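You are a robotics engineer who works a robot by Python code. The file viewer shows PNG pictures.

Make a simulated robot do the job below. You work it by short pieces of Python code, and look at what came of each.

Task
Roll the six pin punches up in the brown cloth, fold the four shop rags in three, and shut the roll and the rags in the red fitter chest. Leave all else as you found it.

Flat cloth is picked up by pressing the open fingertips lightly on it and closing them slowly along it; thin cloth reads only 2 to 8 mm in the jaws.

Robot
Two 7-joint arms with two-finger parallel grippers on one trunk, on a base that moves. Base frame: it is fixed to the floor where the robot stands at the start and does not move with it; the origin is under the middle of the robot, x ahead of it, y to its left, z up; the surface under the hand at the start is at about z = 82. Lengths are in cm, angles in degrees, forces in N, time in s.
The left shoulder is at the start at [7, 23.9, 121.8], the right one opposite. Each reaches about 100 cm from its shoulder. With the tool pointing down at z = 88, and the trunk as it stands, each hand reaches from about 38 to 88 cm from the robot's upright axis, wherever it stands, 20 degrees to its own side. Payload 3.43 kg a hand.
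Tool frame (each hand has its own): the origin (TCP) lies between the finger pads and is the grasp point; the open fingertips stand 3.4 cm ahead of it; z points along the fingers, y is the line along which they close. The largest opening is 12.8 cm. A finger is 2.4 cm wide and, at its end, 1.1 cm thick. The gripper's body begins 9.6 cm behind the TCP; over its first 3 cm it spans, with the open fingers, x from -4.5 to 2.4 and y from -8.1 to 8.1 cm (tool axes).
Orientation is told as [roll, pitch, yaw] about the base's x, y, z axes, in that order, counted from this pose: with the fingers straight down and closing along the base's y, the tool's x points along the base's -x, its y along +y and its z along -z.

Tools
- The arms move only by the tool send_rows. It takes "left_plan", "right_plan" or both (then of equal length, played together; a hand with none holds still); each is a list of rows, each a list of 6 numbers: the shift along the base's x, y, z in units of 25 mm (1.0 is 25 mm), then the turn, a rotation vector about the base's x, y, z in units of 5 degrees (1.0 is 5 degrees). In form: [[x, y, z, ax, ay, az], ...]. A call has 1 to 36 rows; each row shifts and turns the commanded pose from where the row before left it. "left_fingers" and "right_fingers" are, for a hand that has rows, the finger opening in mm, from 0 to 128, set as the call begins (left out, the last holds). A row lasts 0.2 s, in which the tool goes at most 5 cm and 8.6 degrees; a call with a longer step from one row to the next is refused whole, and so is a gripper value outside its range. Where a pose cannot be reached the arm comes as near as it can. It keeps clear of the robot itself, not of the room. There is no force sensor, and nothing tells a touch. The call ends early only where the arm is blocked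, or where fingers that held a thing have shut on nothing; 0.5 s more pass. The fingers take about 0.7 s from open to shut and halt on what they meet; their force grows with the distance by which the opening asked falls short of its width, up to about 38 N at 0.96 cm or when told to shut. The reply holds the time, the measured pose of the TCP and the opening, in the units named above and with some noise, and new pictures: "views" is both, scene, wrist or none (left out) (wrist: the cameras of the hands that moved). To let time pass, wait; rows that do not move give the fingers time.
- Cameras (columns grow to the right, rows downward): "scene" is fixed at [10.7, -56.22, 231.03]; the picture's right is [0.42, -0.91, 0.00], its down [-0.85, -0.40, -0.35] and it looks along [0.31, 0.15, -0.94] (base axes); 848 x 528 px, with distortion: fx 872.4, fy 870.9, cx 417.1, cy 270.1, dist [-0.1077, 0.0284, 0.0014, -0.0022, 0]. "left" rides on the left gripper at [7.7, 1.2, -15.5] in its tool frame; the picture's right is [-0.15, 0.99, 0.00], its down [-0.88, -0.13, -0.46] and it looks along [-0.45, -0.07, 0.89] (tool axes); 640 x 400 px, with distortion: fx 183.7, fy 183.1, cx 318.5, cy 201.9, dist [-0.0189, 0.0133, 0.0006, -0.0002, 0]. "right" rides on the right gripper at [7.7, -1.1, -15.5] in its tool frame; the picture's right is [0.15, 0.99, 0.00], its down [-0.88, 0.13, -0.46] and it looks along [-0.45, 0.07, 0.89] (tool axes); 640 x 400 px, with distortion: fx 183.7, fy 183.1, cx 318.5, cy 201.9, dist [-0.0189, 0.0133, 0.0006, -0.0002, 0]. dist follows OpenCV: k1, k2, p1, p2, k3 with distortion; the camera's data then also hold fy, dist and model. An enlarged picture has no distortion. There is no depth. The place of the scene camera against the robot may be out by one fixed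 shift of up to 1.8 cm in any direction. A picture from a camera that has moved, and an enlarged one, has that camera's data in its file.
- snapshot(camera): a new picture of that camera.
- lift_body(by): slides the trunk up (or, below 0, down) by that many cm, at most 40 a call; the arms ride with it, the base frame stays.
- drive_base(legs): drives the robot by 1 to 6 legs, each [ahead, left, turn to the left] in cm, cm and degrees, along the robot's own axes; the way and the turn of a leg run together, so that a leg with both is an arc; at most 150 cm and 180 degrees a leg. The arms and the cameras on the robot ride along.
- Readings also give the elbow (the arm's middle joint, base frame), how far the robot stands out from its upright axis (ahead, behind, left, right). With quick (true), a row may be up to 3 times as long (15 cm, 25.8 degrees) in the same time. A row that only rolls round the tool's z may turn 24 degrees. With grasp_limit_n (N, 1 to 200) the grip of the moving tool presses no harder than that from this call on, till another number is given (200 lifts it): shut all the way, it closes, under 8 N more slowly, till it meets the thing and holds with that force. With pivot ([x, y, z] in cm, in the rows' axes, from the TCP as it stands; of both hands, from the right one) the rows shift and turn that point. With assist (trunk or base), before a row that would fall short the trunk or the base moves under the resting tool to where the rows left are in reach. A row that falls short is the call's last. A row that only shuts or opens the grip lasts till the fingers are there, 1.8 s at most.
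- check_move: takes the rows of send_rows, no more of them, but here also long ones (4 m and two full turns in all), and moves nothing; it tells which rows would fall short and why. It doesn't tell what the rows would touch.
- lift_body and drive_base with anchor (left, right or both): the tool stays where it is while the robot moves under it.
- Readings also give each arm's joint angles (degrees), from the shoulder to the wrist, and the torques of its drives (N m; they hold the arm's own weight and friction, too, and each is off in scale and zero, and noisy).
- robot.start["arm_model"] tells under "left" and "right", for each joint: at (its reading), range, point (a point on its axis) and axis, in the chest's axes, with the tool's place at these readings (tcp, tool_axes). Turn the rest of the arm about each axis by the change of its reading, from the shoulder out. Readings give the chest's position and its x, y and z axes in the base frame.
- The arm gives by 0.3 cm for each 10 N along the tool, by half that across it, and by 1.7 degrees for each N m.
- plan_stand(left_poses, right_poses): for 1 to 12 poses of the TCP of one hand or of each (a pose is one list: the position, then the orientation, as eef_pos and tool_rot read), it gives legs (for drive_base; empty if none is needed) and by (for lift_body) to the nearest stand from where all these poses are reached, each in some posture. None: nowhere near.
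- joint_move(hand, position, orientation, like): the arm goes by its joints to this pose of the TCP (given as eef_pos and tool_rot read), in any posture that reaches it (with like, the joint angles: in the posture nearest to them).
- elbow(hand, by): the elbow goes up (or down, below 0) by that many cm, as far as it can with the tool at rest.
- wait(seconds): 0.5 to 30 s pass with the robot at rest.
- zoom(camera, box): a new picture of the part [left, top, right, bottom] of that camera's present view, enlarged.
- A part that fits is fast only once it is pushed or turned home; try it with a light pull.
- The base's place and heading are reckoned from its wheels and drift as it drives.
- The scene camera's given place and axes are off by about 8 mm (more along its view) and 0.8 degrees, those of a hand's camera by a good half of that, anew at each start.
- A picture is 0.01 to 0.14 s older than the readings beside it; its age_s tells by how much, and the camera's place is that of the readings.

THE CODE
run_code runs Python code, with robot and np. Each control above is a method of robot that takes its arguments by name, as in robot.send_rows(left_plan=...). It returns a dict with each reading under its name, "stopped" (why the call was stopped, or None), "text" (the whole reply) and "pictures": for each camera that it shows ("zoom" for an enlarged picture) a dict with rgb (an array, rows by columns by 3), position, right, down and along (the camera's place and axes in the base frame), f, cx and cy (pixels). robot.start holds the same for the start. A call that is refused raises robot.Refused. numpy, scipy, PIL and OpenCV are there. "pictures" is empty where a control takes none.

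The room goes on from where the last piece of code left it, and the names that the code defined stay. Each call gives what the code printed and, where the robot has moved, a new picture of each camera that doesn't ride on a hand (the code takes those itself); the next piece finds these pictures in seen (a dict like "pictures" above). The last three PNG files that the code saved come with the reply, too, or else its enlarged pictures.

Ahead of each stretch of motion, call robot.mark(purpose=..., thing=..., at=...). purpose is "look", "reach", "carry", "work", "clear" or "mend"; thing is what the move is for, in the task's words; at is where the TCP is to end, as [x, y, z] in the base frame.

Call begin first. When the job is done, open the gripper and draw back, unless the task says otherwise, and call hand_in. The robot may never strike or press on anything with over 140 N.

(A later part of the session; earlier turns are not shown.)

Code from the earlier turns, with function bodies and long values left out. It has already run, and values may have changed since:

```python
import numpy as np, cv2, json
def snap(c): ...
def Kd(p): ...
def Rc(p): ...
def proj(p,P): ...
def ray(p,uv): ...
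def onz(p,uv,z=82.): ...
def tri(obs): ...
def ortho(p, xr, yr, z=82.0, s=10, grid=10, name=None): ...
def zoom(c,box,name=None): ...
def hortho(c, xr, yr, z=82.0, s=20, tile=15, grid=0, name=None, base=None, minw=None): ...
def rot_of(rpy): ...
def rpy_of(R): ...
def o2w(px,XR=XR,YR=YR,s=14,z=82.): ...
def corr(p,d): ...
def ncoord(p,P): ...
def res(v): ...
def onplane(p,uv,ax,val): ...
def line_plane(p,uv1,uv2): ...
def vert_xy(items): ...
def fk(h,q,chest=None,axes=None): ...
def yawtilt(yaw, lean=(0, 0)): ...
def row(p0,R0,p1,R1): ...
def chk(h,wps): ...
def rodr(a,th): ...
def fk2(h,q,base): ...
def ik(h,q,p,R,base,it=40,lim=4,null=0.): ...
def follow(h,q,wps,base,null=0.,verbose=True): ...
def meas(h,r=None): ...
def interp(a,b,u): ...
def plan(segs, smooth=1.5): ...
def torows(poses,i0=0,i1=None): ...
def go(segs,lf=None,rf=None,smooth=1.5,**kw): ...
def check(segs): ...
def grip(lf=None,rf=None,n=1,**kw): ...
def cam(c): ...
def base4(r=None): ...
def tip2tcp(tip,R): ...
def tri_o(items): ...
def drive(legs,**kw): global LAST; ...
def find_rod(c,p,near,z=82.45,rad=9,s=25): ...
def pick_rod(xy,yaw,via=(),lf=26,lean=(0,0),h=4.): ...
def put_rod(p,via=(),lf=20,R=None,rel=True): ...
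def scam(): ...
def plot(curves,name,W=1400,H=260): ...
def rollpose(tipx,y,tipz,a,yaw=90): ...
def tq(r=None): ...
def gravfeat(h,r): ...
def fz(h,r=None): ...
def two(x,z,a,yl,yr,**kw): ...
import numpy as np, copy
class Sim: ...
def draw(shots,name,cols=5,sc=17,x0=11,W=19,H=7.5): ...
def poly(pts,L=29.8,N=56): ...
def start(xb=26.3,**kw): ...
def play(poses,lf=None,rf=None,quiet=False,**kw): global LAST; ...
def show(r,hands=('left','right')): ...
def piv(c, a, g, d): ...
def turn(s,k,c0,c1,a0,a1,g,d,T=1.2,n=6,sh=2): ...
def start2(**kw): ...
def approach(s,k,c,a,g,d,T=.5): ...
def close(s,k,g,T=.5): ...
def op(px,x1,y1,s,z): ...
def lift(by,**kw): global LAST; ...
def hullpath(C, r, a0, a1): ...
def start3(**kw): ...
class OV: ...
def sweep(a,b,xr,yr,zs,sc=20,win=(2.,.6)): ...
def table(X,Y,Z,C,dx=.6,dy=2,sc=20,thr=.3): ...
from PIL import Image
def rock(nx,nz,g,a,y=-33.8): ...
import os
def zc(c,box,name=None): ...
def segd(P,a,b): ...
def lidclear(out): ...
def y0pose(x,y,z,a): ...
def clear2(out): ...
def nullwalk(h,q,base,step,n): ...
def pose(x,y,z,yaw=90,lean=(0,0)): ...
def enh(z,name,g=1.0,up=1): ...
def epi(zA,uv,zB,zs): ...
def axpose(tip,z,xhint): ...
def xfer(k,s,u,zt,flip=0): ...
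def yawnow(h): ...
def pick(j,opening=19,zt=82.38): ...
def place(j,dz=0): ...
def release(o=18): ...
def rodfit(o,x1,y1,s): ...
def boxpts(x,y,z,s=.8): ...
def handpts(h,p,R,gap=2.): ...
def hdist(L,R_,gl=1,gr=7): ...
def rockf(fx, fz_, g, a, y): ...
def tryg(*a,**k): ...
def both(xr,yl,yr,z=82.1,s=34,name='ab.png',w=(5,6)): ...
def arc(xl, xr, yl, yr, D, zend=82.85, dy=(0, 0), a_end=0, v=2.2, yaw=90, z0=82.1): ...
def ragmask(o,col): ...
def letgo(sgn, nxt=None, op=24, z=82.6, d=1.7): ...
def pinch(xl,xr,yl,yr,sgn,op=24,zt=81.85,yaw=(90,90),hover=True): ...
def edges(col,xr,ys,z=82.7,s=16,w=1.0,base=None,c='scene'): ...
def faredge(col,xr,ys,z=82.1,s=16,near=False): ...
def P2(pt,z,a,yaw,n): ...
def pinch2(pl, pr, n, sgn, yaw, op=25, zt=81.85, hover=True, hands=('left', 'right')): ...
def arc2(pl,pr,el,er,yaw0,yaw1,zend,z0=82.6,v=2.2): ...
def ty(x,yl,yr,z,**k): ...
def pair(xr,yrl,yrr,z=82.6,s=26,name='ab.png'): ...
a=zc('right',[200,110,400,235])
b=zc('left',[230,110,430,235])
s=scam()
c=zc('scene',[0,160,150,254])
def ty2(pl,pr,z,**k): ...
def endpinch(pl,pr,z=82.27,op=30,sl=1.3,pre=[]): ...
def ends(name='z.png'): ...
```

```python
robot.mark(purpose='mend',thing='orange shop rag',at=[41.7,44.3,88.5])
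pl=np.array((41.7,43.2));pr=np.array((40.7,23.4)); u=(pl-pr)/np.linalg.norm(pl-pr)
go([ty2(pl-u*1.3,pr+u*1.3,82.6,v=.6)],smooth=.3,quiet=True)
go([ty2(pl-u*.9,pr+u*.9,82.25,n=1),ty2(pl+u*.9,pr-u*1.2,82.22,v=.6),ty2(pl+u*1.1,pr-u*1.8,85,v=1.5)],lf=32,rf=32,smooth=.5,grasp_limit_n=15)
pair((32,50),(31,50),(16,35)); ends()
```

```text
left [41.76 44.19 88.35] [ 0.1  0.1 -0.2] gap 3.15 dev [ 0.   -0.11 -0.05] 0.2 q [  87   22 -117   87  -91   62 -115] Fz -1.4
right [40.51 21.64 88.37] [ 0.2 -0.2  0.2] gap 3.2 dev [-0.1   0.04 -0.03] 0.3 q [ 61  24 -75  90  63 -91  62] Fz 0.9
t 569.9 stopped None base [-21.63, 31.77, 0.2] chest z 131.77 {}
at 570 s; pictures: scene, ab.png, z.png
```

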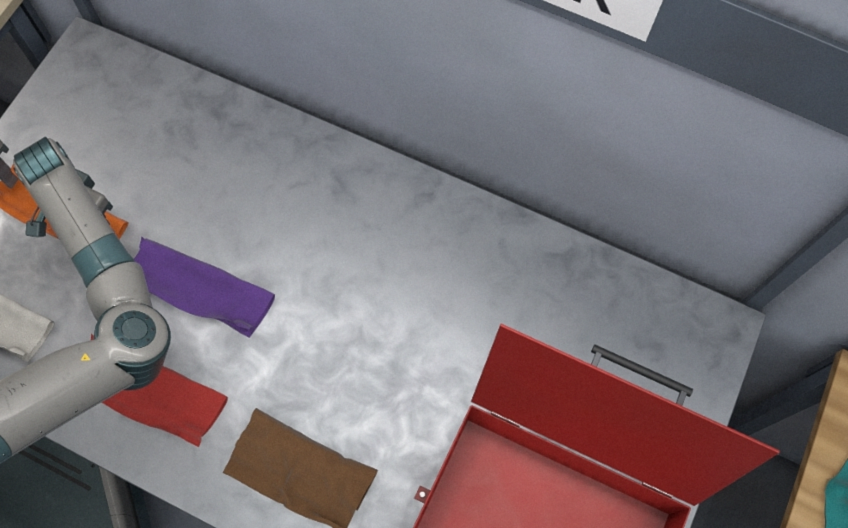

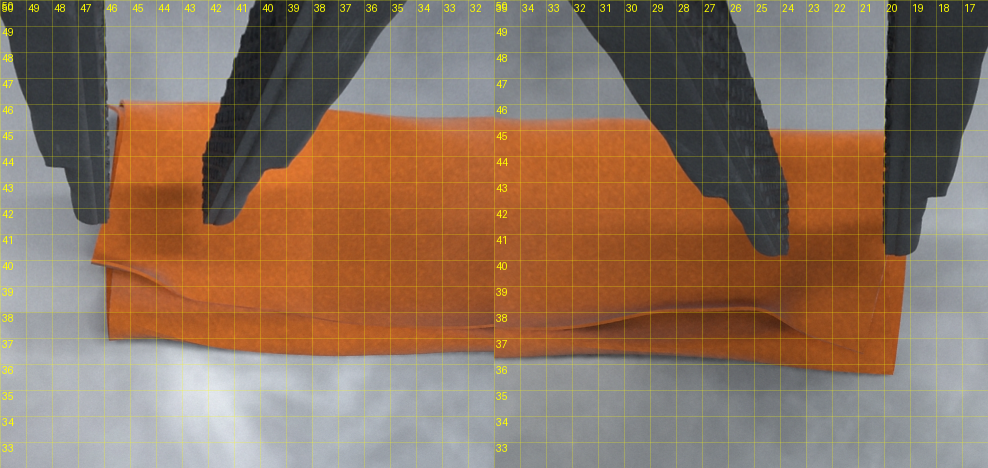

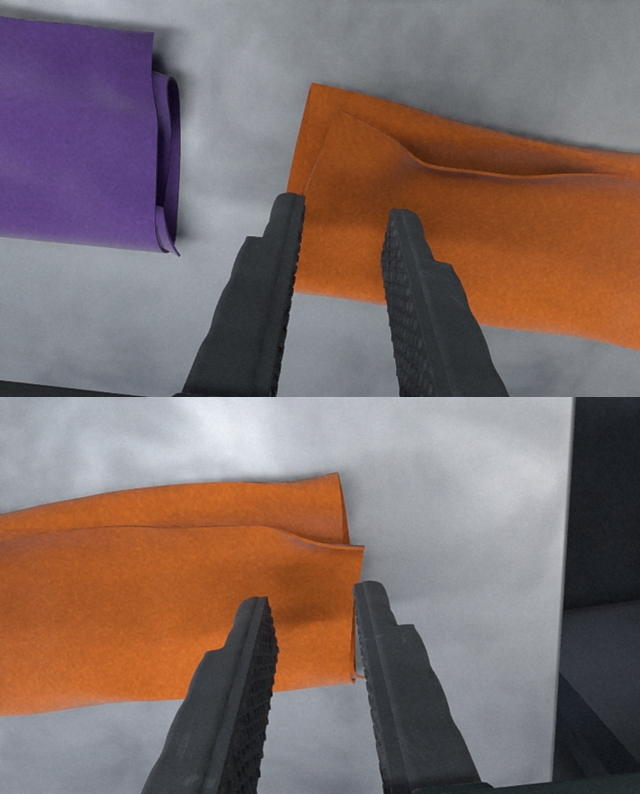

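```python
def tl2(pl,pr,z,b=0,**k):
    z=np.broadcast_to(z,2)
    return dict(left=pose(pl[0],pl[1],z[0],0,(0,-b)),right=pose(pr[0],pr[1],z[1],0,(0,b)),**k)
def scoop(pl,pr,z=(81.97,82.03),op=40,b=4.5,pre=[]):
    pl=np.array(pl,float);pr=np.array(pr,float); u=np.array([0,1.]); z=np.array(z); s=op/20
    go(pre+[tl2(pl,pr,z+1.6,b,v=2.5,n=2),tl2(pl,pr,z,b,v=1.2)],lf=op,rf=op,smooth=.6,quiet=True)
    print('Fz',round(fz('left'),1),round(fz('right'),1))
    r=go([tl2(pl-u*s*.8,pr+u*s*.8,z+.12,b,n=4)],lf=0,rf=0,smooth=.01,quiet=True,grasp_limit_n=7); g0=(r['left_finger_gap'],r['right_finger_gap'])
    print('Fz',round(fz('left'),1),round(fz('right'),1))
    r=tryg([tl2(pl-u*s,pr+u*s,z+1.0,b*.6,n=2)],smooth=.01,quiet=True)
    print('gaps',g0,'->',r['left_finger_gap'],r['right_finger_gap']); return pl-u*s,pr+u*s
robot.mark(purpose='reach',thing='orange shop rag',at=[42.2,42.5,85.6])
PL,PR=scoop((42.2,44.45),(40.6,21.0))
ends()
```

```text
Fz 4.5 8.6
Fz 3.0 7.6
gaps (1.91, 1.91) -> 1.06 0.7
at 575 s; pictures: scene, z.png
```

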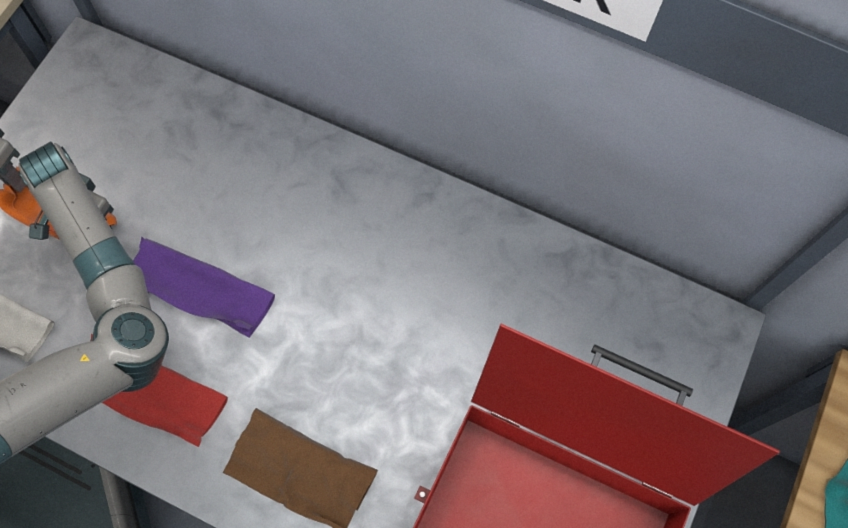

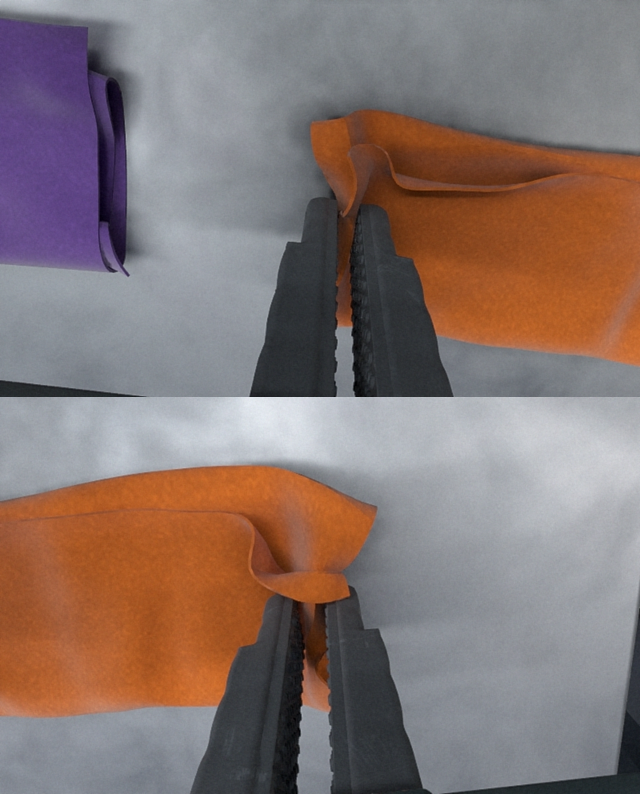

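```python
robot.mark(purpose='carry',thing='orange shop rag',at=[40,42,93])
r=tryg([tl2((41.0,41.9),(40.0,23.6),89.5,2,v=2.2)],lf=0,rf=0,smooth=1,grasp_limit_n=18)
ends(); 
Image.fromarray(np.vstack([cam('left')['rgb'],cam('right')['rgb']])).resize((960,1200),Image.LANCZOS).save('raw.png')
```

```text
left [40.99 41.94 92.84] [-2.1 -0.1  0. ] gap 0.94 dev [-0.01 -0.08 -0.06] 0.1 q [  91   23 -115   91  -89   63 -112] Fz -1.0
right [39.96 23.46 92.74] [ 2.2 -0.1  0.2] gap 0.7 dev [-0.04 -0.02 -0.16] 0.3 q [ 64  24 -73  93  67 -94  65] Fz 0.3
t 576.1 stopped None base [-21.63, 31.77, 0.2] chest z 131.6 {}
at 576 s; pictures: scene, z.png, raw.png
```

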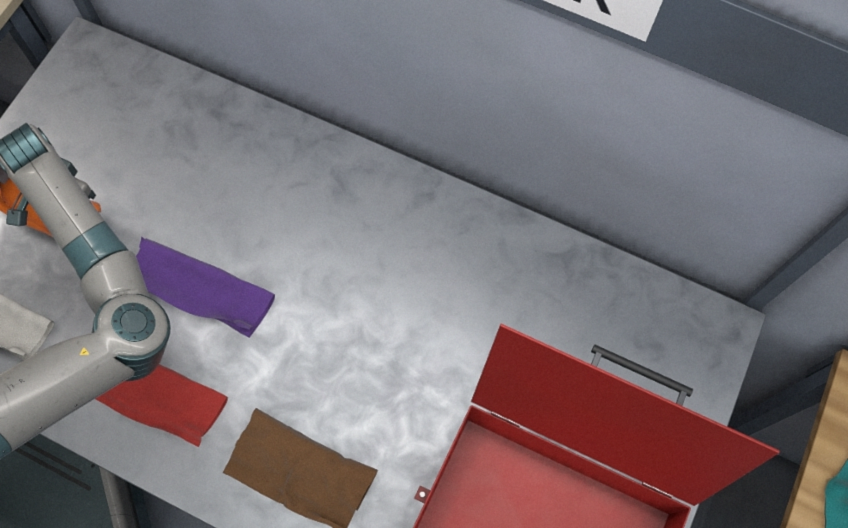

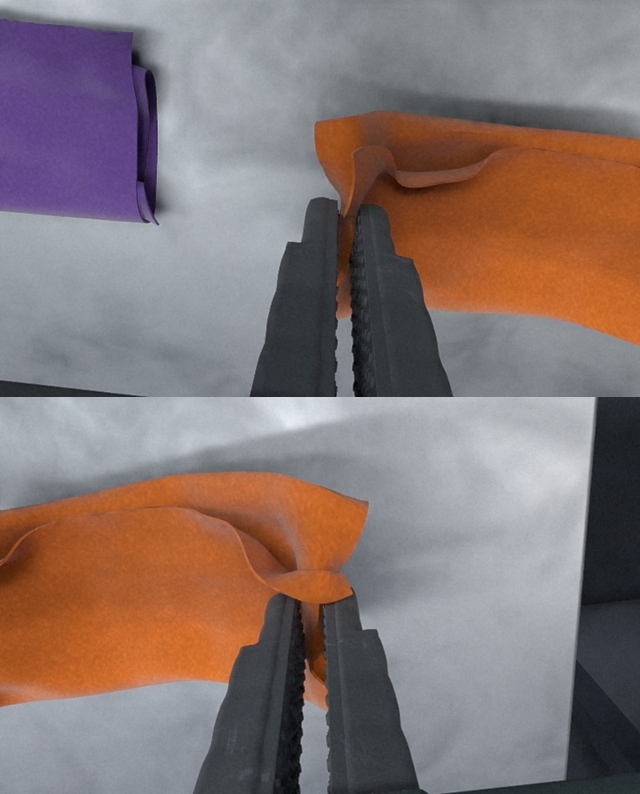

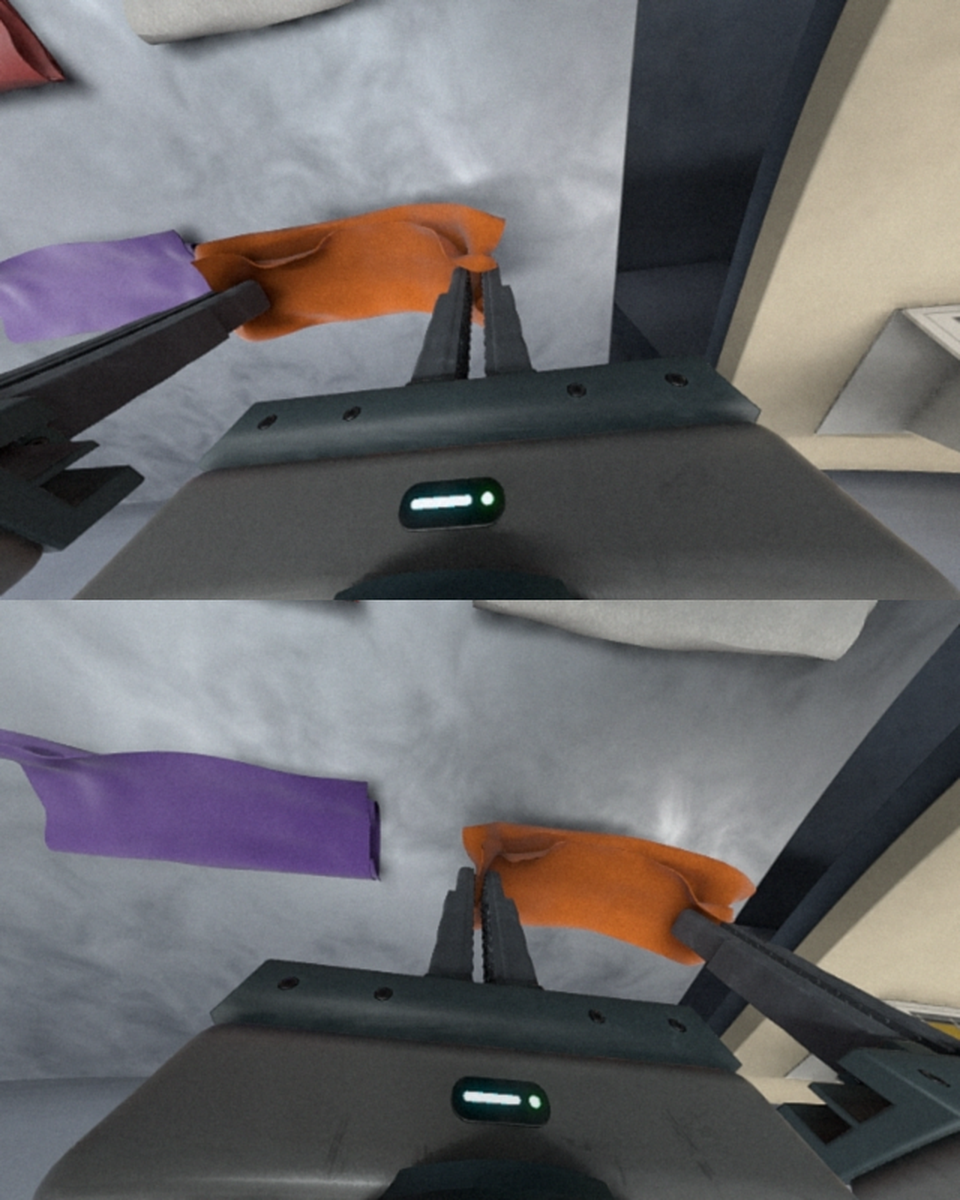

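```python
robot.mark(purpose='carry',thing='orange shop rag',at=[30,-62.4,104.4])
go([tl2((29.5,29.4),(29.1,11.0),101,2,v=3.5)],smooth=1.2,quiet=True)
r=drive([[0,-91.8,0]])
Image.fromarray(np.vstack([cam('left')['rgb'],cam('right')['rgb']])).resize((960,1200),Image.LANCZOS).save('raw.png')
```

```text
left [ 29.83 -59.93 104.38] [-2.1  0.   0. ] gap 0.94 dev [0. 0. 0.] 0.0 q [ 102   12 -110  108  -84   68  -88] Fz 0.3
right [ 29.38 -78.46 104.32] [ 1.8 -0.2  0.2] gap 0.7 dev [0. 0. 0.] 0.0 q [  69   46  -69  123   81 -101   74] Fz 2.1
t 583.8 stopped None base [-21.55, -57.55, 0.3] chest z 131.48 {}
at 584 s; pictures: scene, raw.png
```

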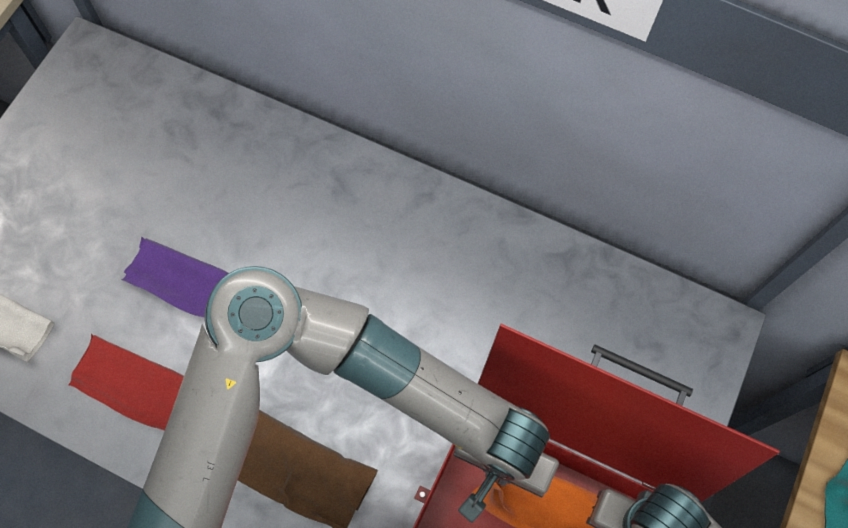

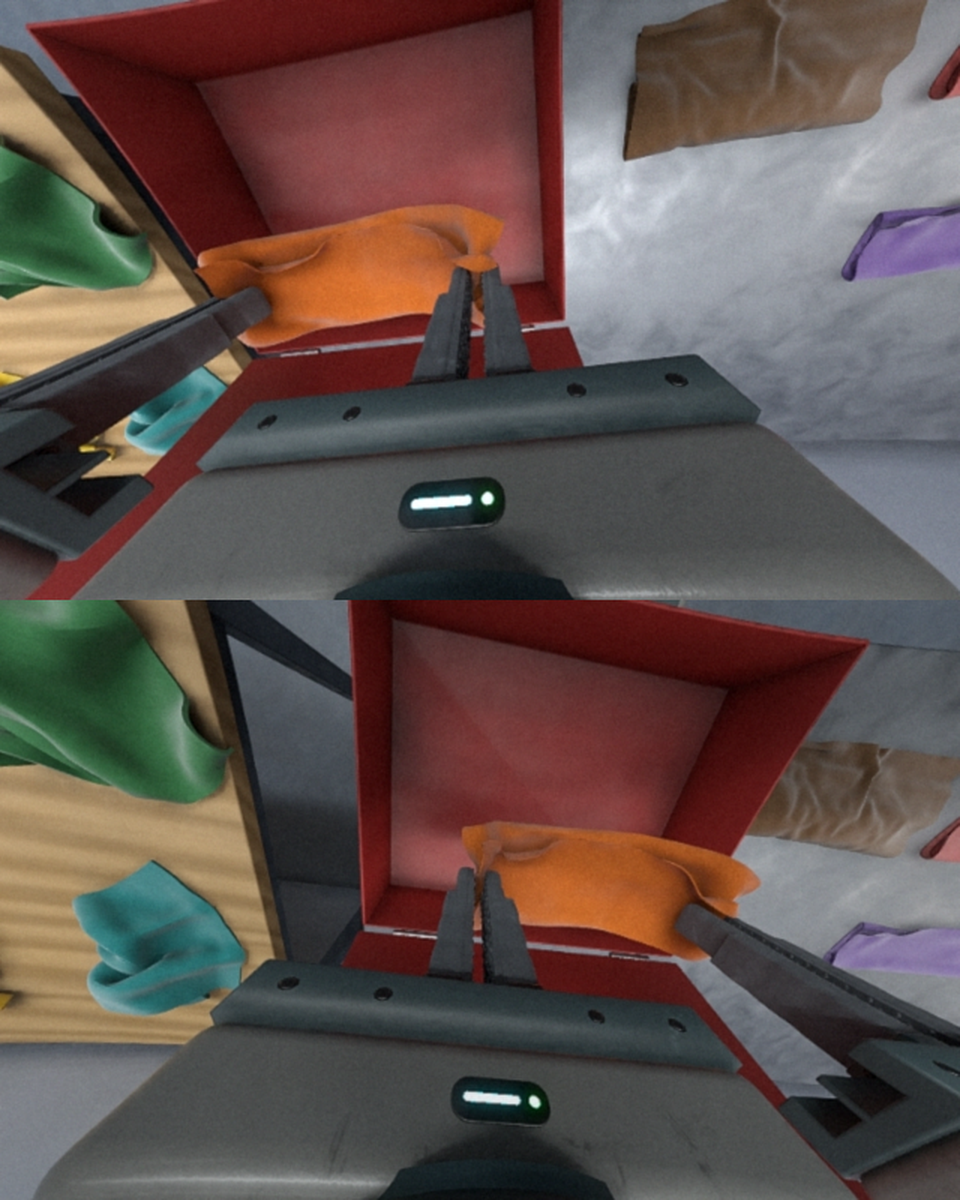

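```python
cl=cam('left');cr=cam('right')
k=1/1.5
print('floor FR',tri([cl,cr],[(197*k,82*k),(392*k,20*k)]) if False else '')
for nm,c,uv,z in (('L rim FR',cl,(28,25),92.8),('L floor FR',cl,(197,82),82.2),('L floor FL',cl,(531,12),82.2),('L floor BL',cl,(543,282),82.2),('L rim BL',cl,(567,326),92.8),('R rim FL',cr,(868,41),92.8),('R floor FR',cr,(392,20),82.2),('R floor FL',cr,(726,89),82.2),('R floor BR',cr,(388,285),82.2),('R rim BR',cr,(364,324),92.8)):
    print(nm,np.round(onz(c,(uv[0]*k,uv[1]*k),z),1))
```

```text
floor FR 
L rim FR [[  9.5 -89.9  92.8]]
L floor FR [[  9.9 -89.3  82.2]]
L floor FL [[  9.9 -52.4  82.2]]
L floor BL [[ 39.2 -52.4  82.2]]
L rim BL [[ 40.2 -51.6  92.8]]
R rim FL [[  9.2 -51.6  92.8]]
R floor FR [[ 10.  -89.4  82.2]]
R floor FL [[  9.6 -52.4  82.2]]
R floor BR [[ 39.3 -89.5  82.2]]
R rim BR [[ 39.6 -89.5  92.8]]
at 584 s; pictures: none, as the robot has not moved
```

```python
def laydown(xc,yc,zf,half=9.75,dx=(0.2,-0.2),op=22,out=3.0,up=None):
    # zf: top of the laid strip when pressed flat
    S=lambda h,z,b,**k: tl2((xc+dx[0],yc+h),(xc+dx[1],yc-h),z,b,**k)
    robot.mark(purpose='carry',thing=THING,at=[xc,yc+half,zf+3.8])
    r=tryg([S(9.2,zf+11,2,v=3.5),S(9.2,zf+4,1,v=2.6),S(half,zf+.45,-1,v=1.4)],smooth=1,quiet=True)
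    print('Fz',round(fz('left'),1),round(fz('right'),1),r['left_finger_gap'],r['right_finger_gap'])
    robot.mark(purpose='clear',thing=THING,at=[xc,yc+half+out,zf+9])
    go([S(half+.6,zf+.15,-3,n=2),S(half+.6+out,zf,-3,v=.9),S(half+.4+out,zf+5.5,-3,v=2)],lf=op,rf=op,smooth=.6,grasp_limit_n=18)
THING='orange shop rag'
laydown(32.3,-70.9,82.55)
pair((22,42),(-74,-52),(-90,-68),z=82.9,s=22); ends()
```

```text
Fz 2.3 4.8 0.95 0.7
left [ 32.45 -57.99  91.42] [ 2.9 -0.1  0. ] gap 2.16 dev [-0.05 -0.06 -0.03] 0.1 q [  91    9 -118   99  -94   66  -91] Fz -0.7
right [ 32.09 -84.04  91.44] [-2.7 -0.1  0.2] gap 2.2 dev [-0.01 -0.17 -0.01] 0.4 q [ 59  48 -74 113  67 -93  62] Fz 1.1
t 588.5 stopped None base [-21.55, -57.56, 0.3] chest z 131.51 {}
at 588 s; pictures: scene, ab.png, z.png
```

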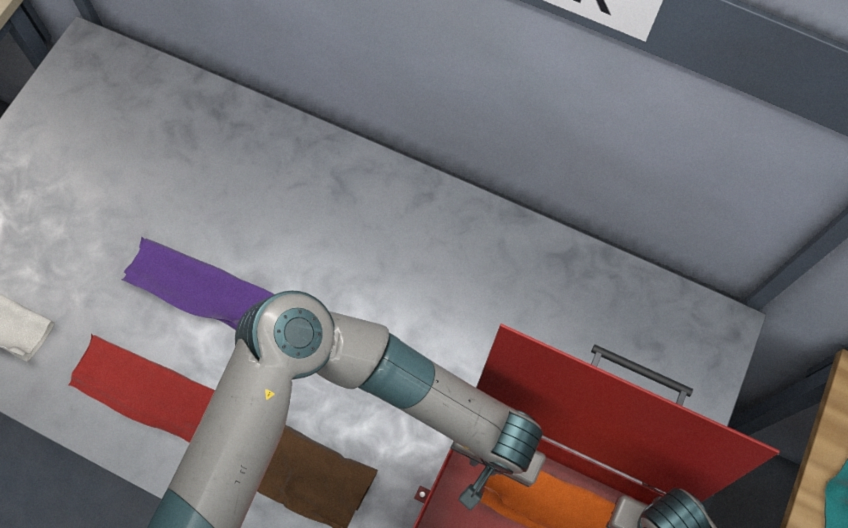

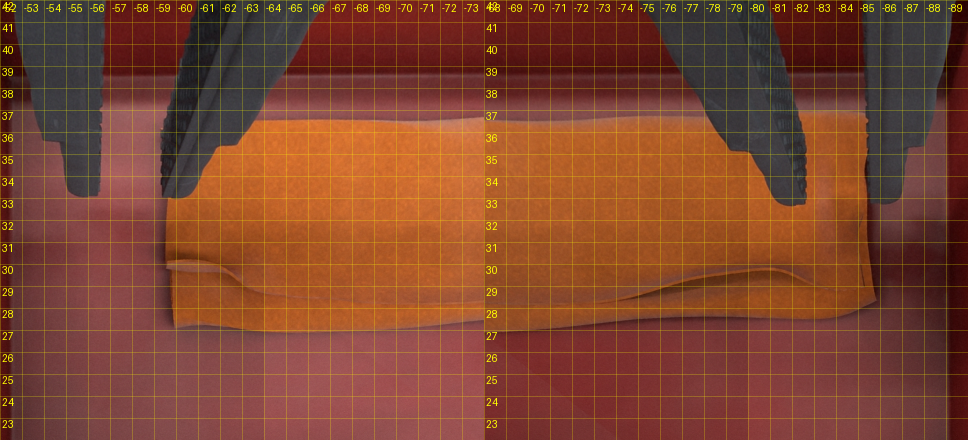

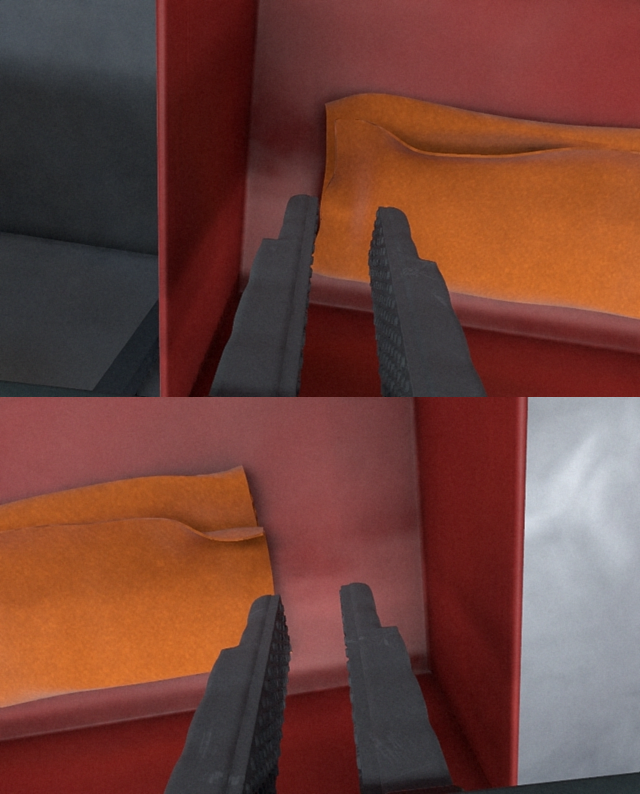

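```python
THING='white shop rag'
robot.mark(purpose='reach',thing=THING,at=[17.3,45.8,89.6])
go([tl2((31,-58.3),(31,-83.3),92,-2,v=3.5),tl2((27.5,-58.5),(27.5,-82.5),97.5,0,v=3.5)],smooth=1,quiet=True)
r=drive([[0,86,0]])
go([tl2((17.3,45.8),(18.3,22.6),86.2,4.5,v=4)],lf=40,rf=40,smooth=1.2)
pair((8,27),(32,51),(16,35)); ends()
```

```text
left [ 26.69  25.77 100.93] [ 0.  -0.1 -0.1] gap 2.16 dev [0. 0. 0.] 0.0 q [ 100   12 -112  112  -89   68  -83] Fz -0.1
right [ 26.68   1.74 100.9 ] [-0.2 -0.1  0. ] gap 2.2 dev [0. 0. 0.] 0.0 q [ 65  51 -70 126  77 -99  71] Fz 0.9
t 594.4 stopped None base [-21.84, 26.42, 0.4] chest z 131.39 {}
left [17.28 46.06 89.63] [-4.5 -0.1 -0.1] gap 3.96 dev [-0.02 -0.01  0.04] 0.1 q [  88   43 -125  134 -119   62  -83] Fz -0.4
right [18.29 22.24 89.62] [ 4.3  0.  -0.1] gap 4.0 dev [-0.01 -0.09  0.03] 0.2 q [ 53  26 -80 126  58 -98  94] Fz 2.4
t 597.3 stopped None base [-21.84, 26.39, 0.4] chest z 131.35 {}
at 597 s; pictures: scene, ab.png, z.png
```

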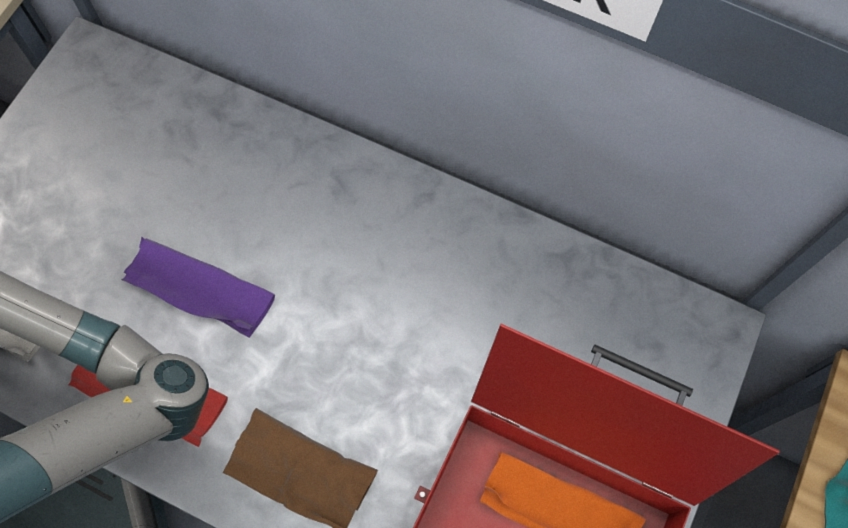

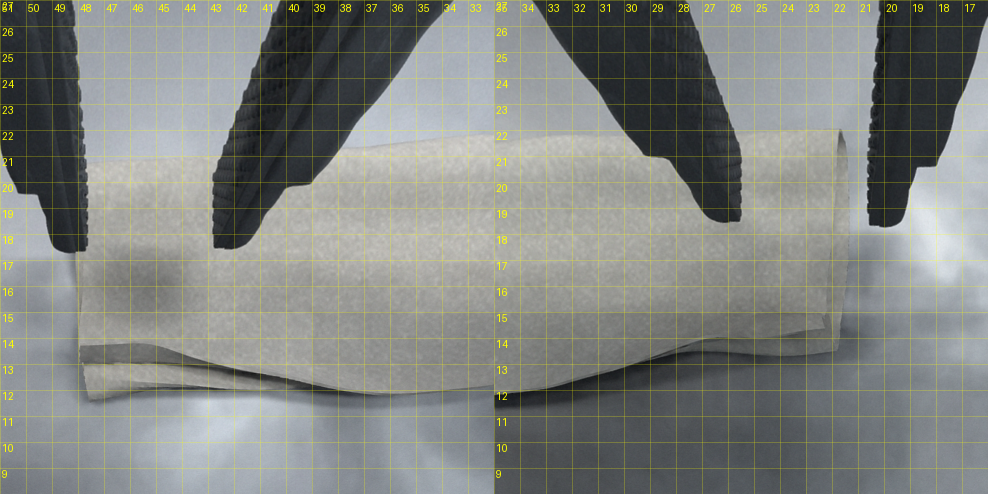

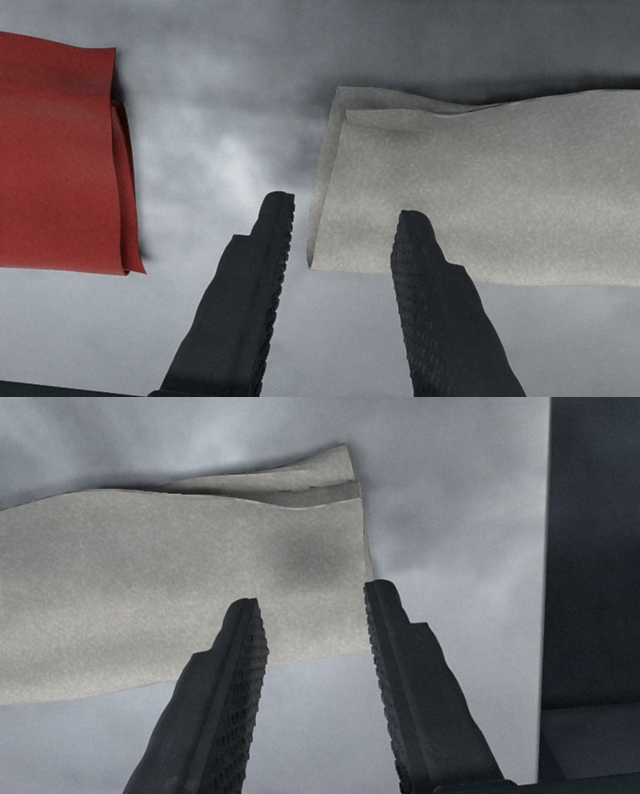

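```python
robot.mark(purpose='reach',thing=THING,at=[16.5,44.7,85.6])
PL,PR=scoop((16.5,46.65),(17.7,23.2))
ends()
```

```text
Fz 6.6 10.5
Fz 4.3 7.4
gaps (1.87, 1.75) -> 0.41 0.36
at 602 s; pictures: scene, z.png
```

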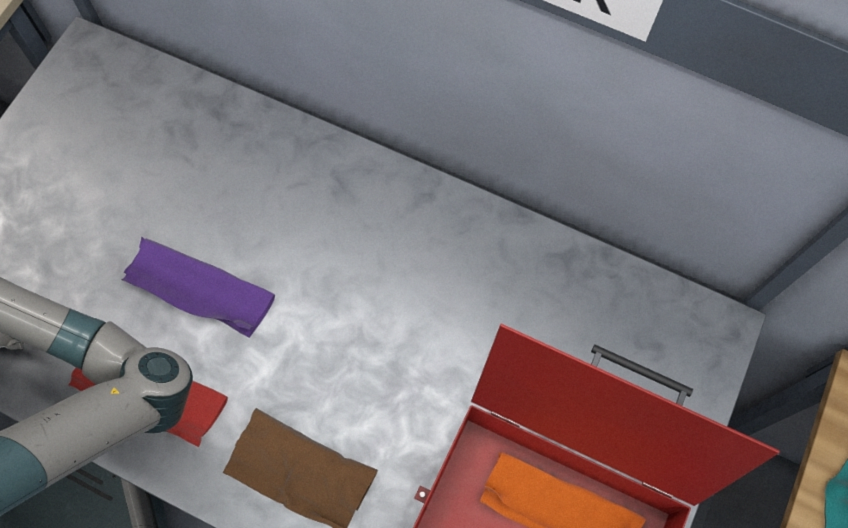

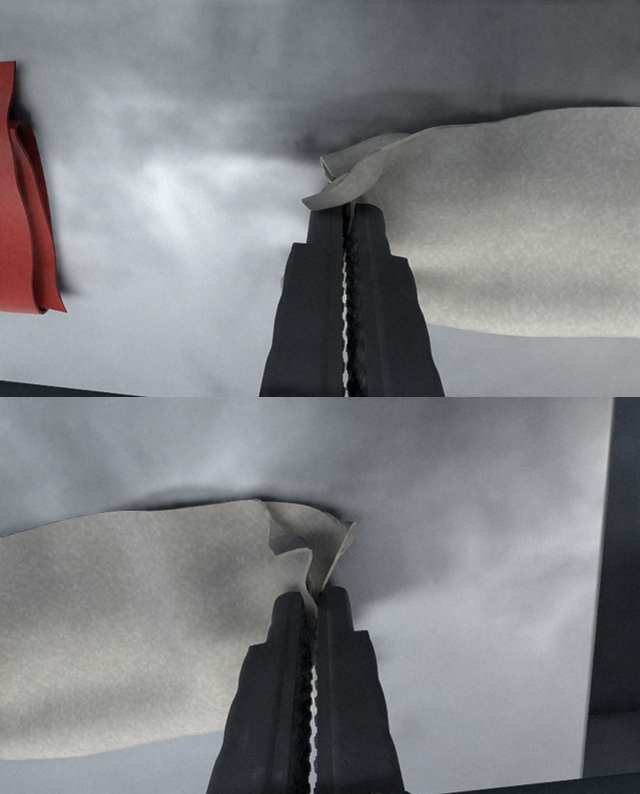

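```python
robot.mark(purpose='carry',thing=THING,at=[19,42,93.5])
r=tryg([tl2((17.0,44.3),(17.9,25.5),85.5,2,v=2.0),tl2((19.0,42.3),(19.6,23.9),90,2,v=2.5)],lf=0,rf=0,smooth=1,grasp_limit_n=18)
ends(); 
def raw(): Image.fromarray(np.vstack([cam('left')['rgb'],cam('right')['rgb']])).resize((960,1200),Image.LANCZOS).save('raw.png')
raw()
```

```text
left [18.99 42.28 93.29] [-2.2  0.   0. ] gap 0.38 dev [-0.01 -0.14 -0.11] 0.2 q [  90   37 -118  133 -111   68  -81] Fz -0.7
right [19.65 23.71 93.3 ] [1.9 0.2 0. ] gap 0.38 dev [ 0.05 -0.07 -0.1 ] 0.2 q [  60   22  -82  125   64 -100   98] Fz 1.7
t 604.2 stopped None base [-21.84, 26.39, 0.4] chest z 131.38 {}
at 604 s; pictures: scene, z.png, raw.png
```

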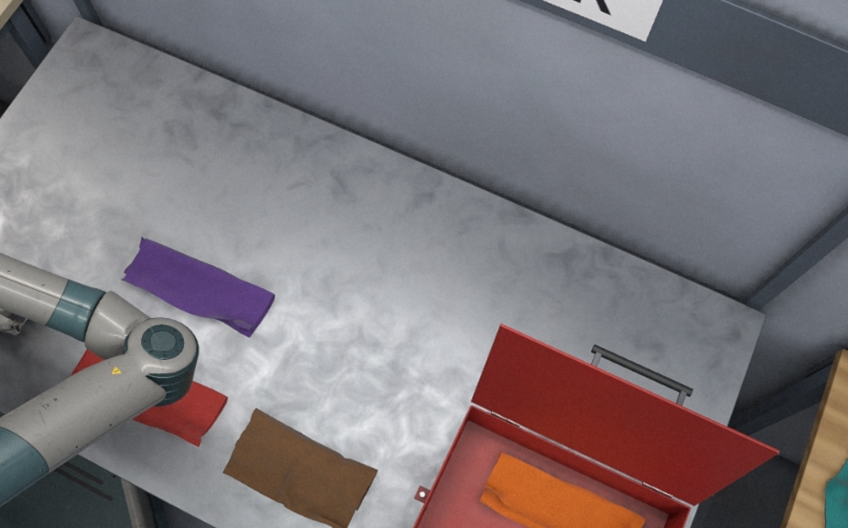

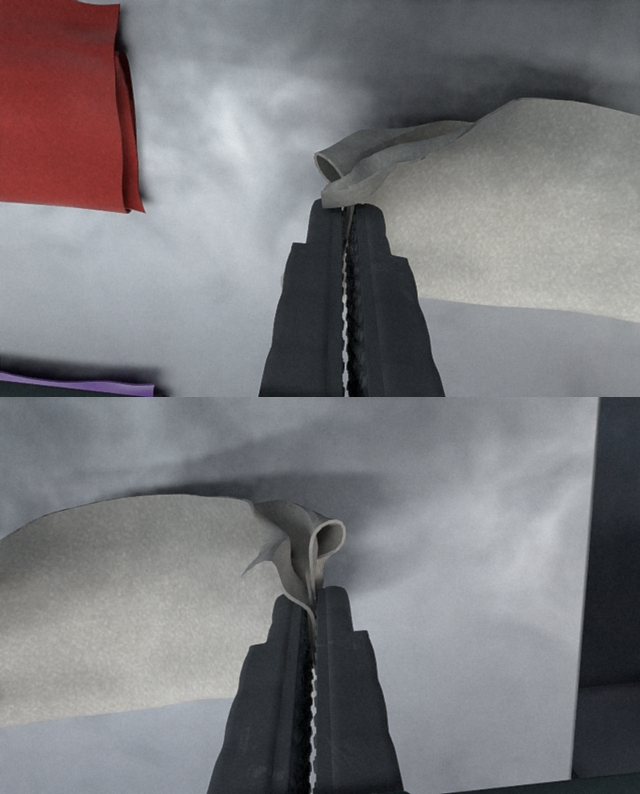

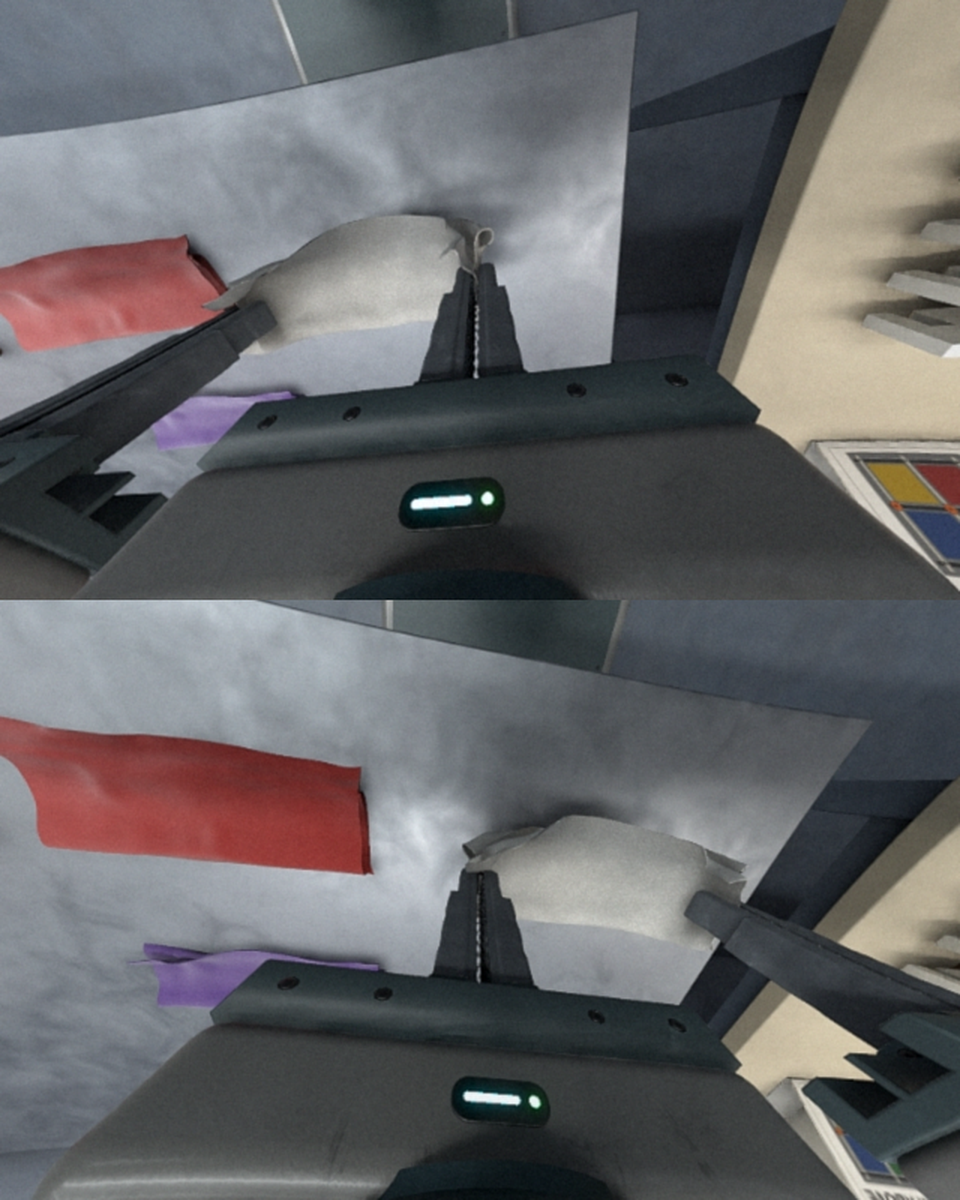

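```python
robot.mark(purpose='carry',thing=THING,at=[29,-62.3,105])
go([tl2((29,23.7),(29.3,5.1),101.5,2,v=4)],smooth=1.2,quiet=True)
r=drive([[0,-88.2,0]])
def chestfix(xr=(5,45),yr=(-95,-48),name='c.png'):
    cl=cam('left');cr=cam('right'); out=[]
    for nm,c in (('left',cl),('right',cr)):
        hortho(nm,xr,yr,z=82.25,s=11,tile=24,grid=2,name='_a.png',base=c); out.append(np.array(Image.open('_a.png')))
    os.remove('_a.png'); Image.fromarray(np.hstack(out)).save(name)
chestfix()
```

```text
left [ 29.65 -62.1  104.83] [-2.1  0.1 -0.1] gap 0.38 dev [0. 0. 0.] 0.0 q [  98   13 -105  108  -86   73  -87] Fz -0.2
right [ 29.88 -80.91 104.85] [1.9 0.2 0. ] gap 0.38 dev [0. 0. 0.] 0.0 q [  71   47  -69  122   82 -100   72] Fz 2.2
t 612.0 stopped None base [-21.44, -59.15, 0.5] chest z 131.41 {}
at 612 s; pictures: scene, c.png
```

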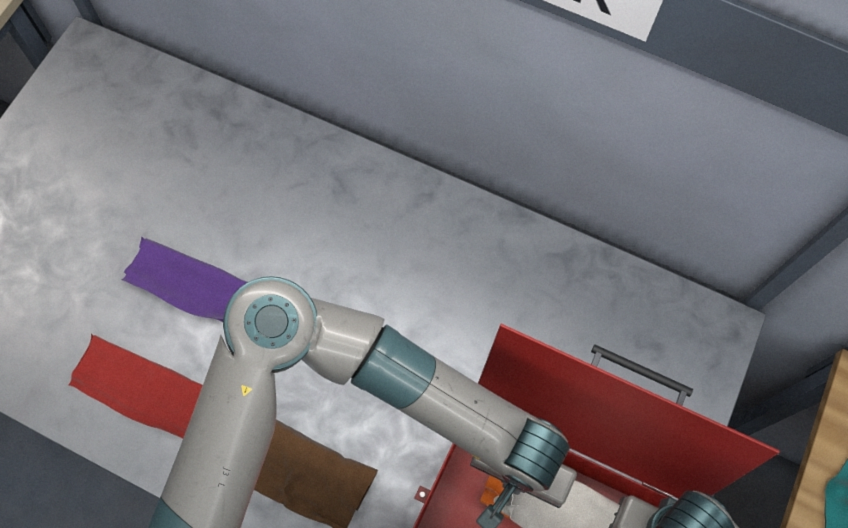

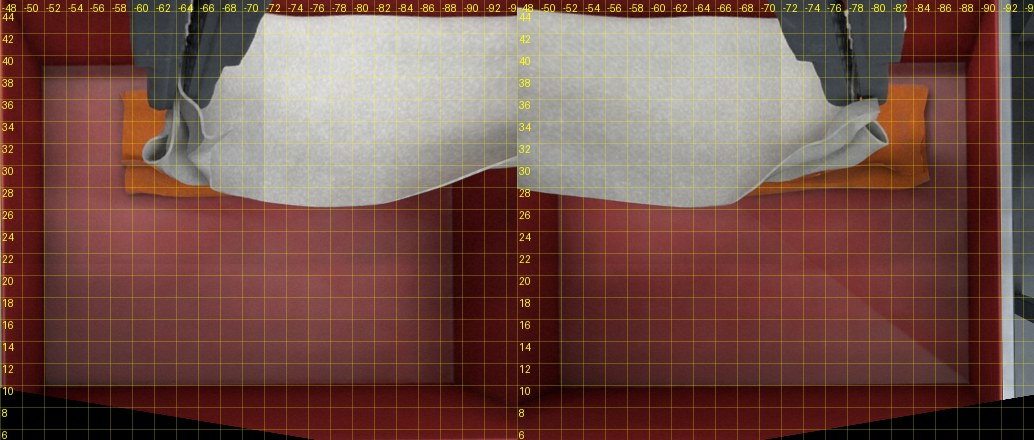

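```python
def laydown(xc,yc,zf,half=9.75,dx=(0.2,-0.2),op=22,out=3.0,h0=9.3):
    S=lambda h,z,b,**k: tl2((xc+dx[0],yc+h),(xc+dx[1],yc-h),(z,z+.08),b,**k)
    robot.mark(purpose='carry',thing=THING,at=[xc,yc+half,zf+3.8])
    r=tryg([S(h0,zf+11,2,v=3.5),S(h0+.2,zf+4.5,1,v=2.6),S(half,zf+.6,-1,v=1.4)],smooth=1,quiet=True)
    print('Fz',round(fz('left'),1),round(fz('right'),1),r['left_finger_gap'],r['right_finger_gap'])
    robot.mark(purpose='clear',thing=THING,at=[xc,yc+half+out,zf+9])
    go([S(half+.6,zf+.2,-3,n=2),S(half+.6+out,zf,-3,v=.9),S(half+.4+out,zf+5.5,-3,v=2)],lf=op,rf=op,smooth=.6,grasp_limit_n=18)
laydown(32.4,-71.4,83.05,half=10.2,dx=(-.15,.15),out=2.6)
pair((22,42),(-74,-52),(-90,-68),z=83.3,s=22); ends()
```

```text
Fz -0.2 5.4 0.38 0.38
left [ 32.23 -58.47  91.9 ] [ 3.  -0.2 -0.1] gap 2.18 dev [-0.02 -0.09 -0.05] 0.2 q [  88   12 -113  100  -96   70  -91] Fz -0.9
right [ 32.57 -84.54  92.02] [-2.9 -0.1  0. ] gap 2.18 dev [ 0.02 -0.12 -0.01] 0.1 q [ 61  46 -76 112  68 -93  63] Fz 0.8
t 616.8 stopped None base [-21.44, -59.16, 0.5] chest z 131.4 {}
at 617 s; pictures: scene, ab.png, z.png
```

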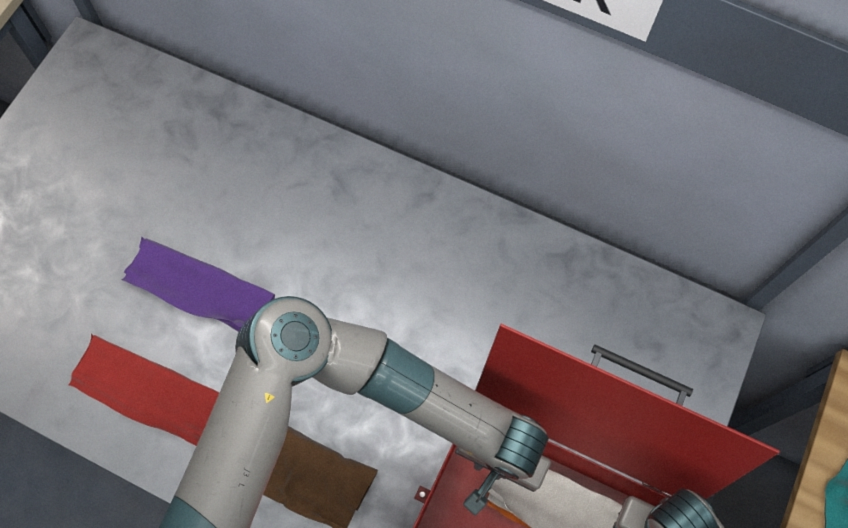

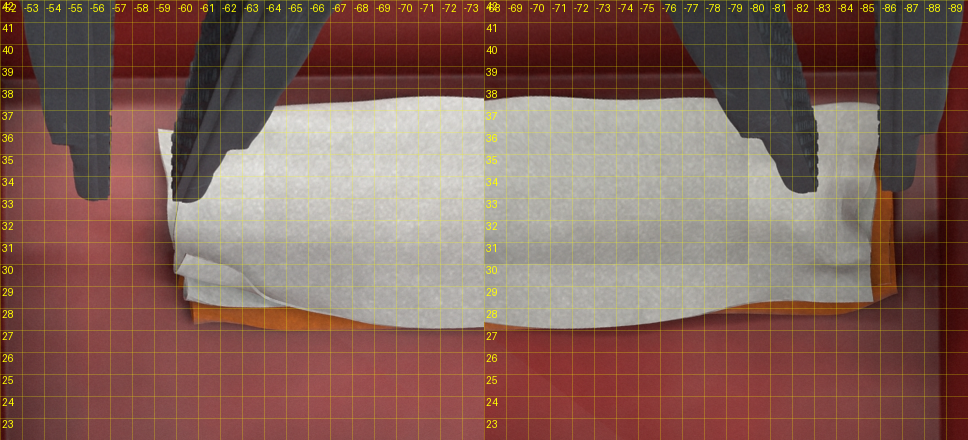

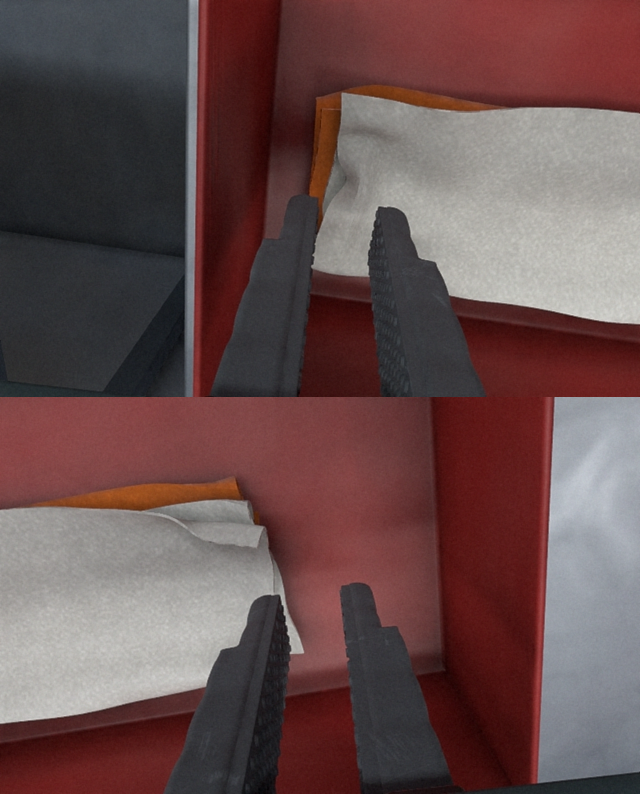

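```python
THING='purple shop rag'
robot.mark(purpose='reach',thing=THING,at=[39.5,13.3,89.6])
go([tl2((31,-58.8),(31,-83.5),92.5,-2,v=3.5),tl2((29,-58.5),(29,-82.5),97.5,0,v=3.5)],smooth=1,quiet=True)
r=drive([[0,53,0]])
go([tl2((39.3,13.4),(39.3,-10.6),86.2,4.5,v=4)],lf=40,rf=40,smooth=1.2)
pair((30,49),(0,19),(-17,2)); ends()
```

```text
left [ 28.35  -4.58 100.89] [0.1 0.  0. ] gap 2.18 dev [0. 0. 0.] 0.0 q [  96   16 -109  111  -91   72  -86] Fz -0.7
right [ 28.39 -28.51 100.8 ] [ 0.2 -0.2  0.1] gap 2.18 dev [0. 0. 0.] 0.0 q [ 67  48 -72 123  77 -98  71] Fz 2.7
t 621.5 stopped None base [-21.9, -5.48, 0.6] chest z 131.45 {}
left [39.31 13.77 89.61] [-4.6  0.1 -0.2] gap 3.98 dev [0.01 0.1  0.02] 0.2 q [  87   34 -114   95  -93   61 -120] Fz -0.6
right [ 39.38 -10.76  89.69] [ 4.4 -0.2  0.1] gap 3.98 dev [0.08 0.11 0.1 ] 0.2 q [ 63  22 -77  91  66 -88  65] Fz 0.4
t 624.5 stopped None base [-21.91, -5.45, 0.6] chest z 131.37 {}
at 625 s; pictures: scene, ab.png, z.png
```

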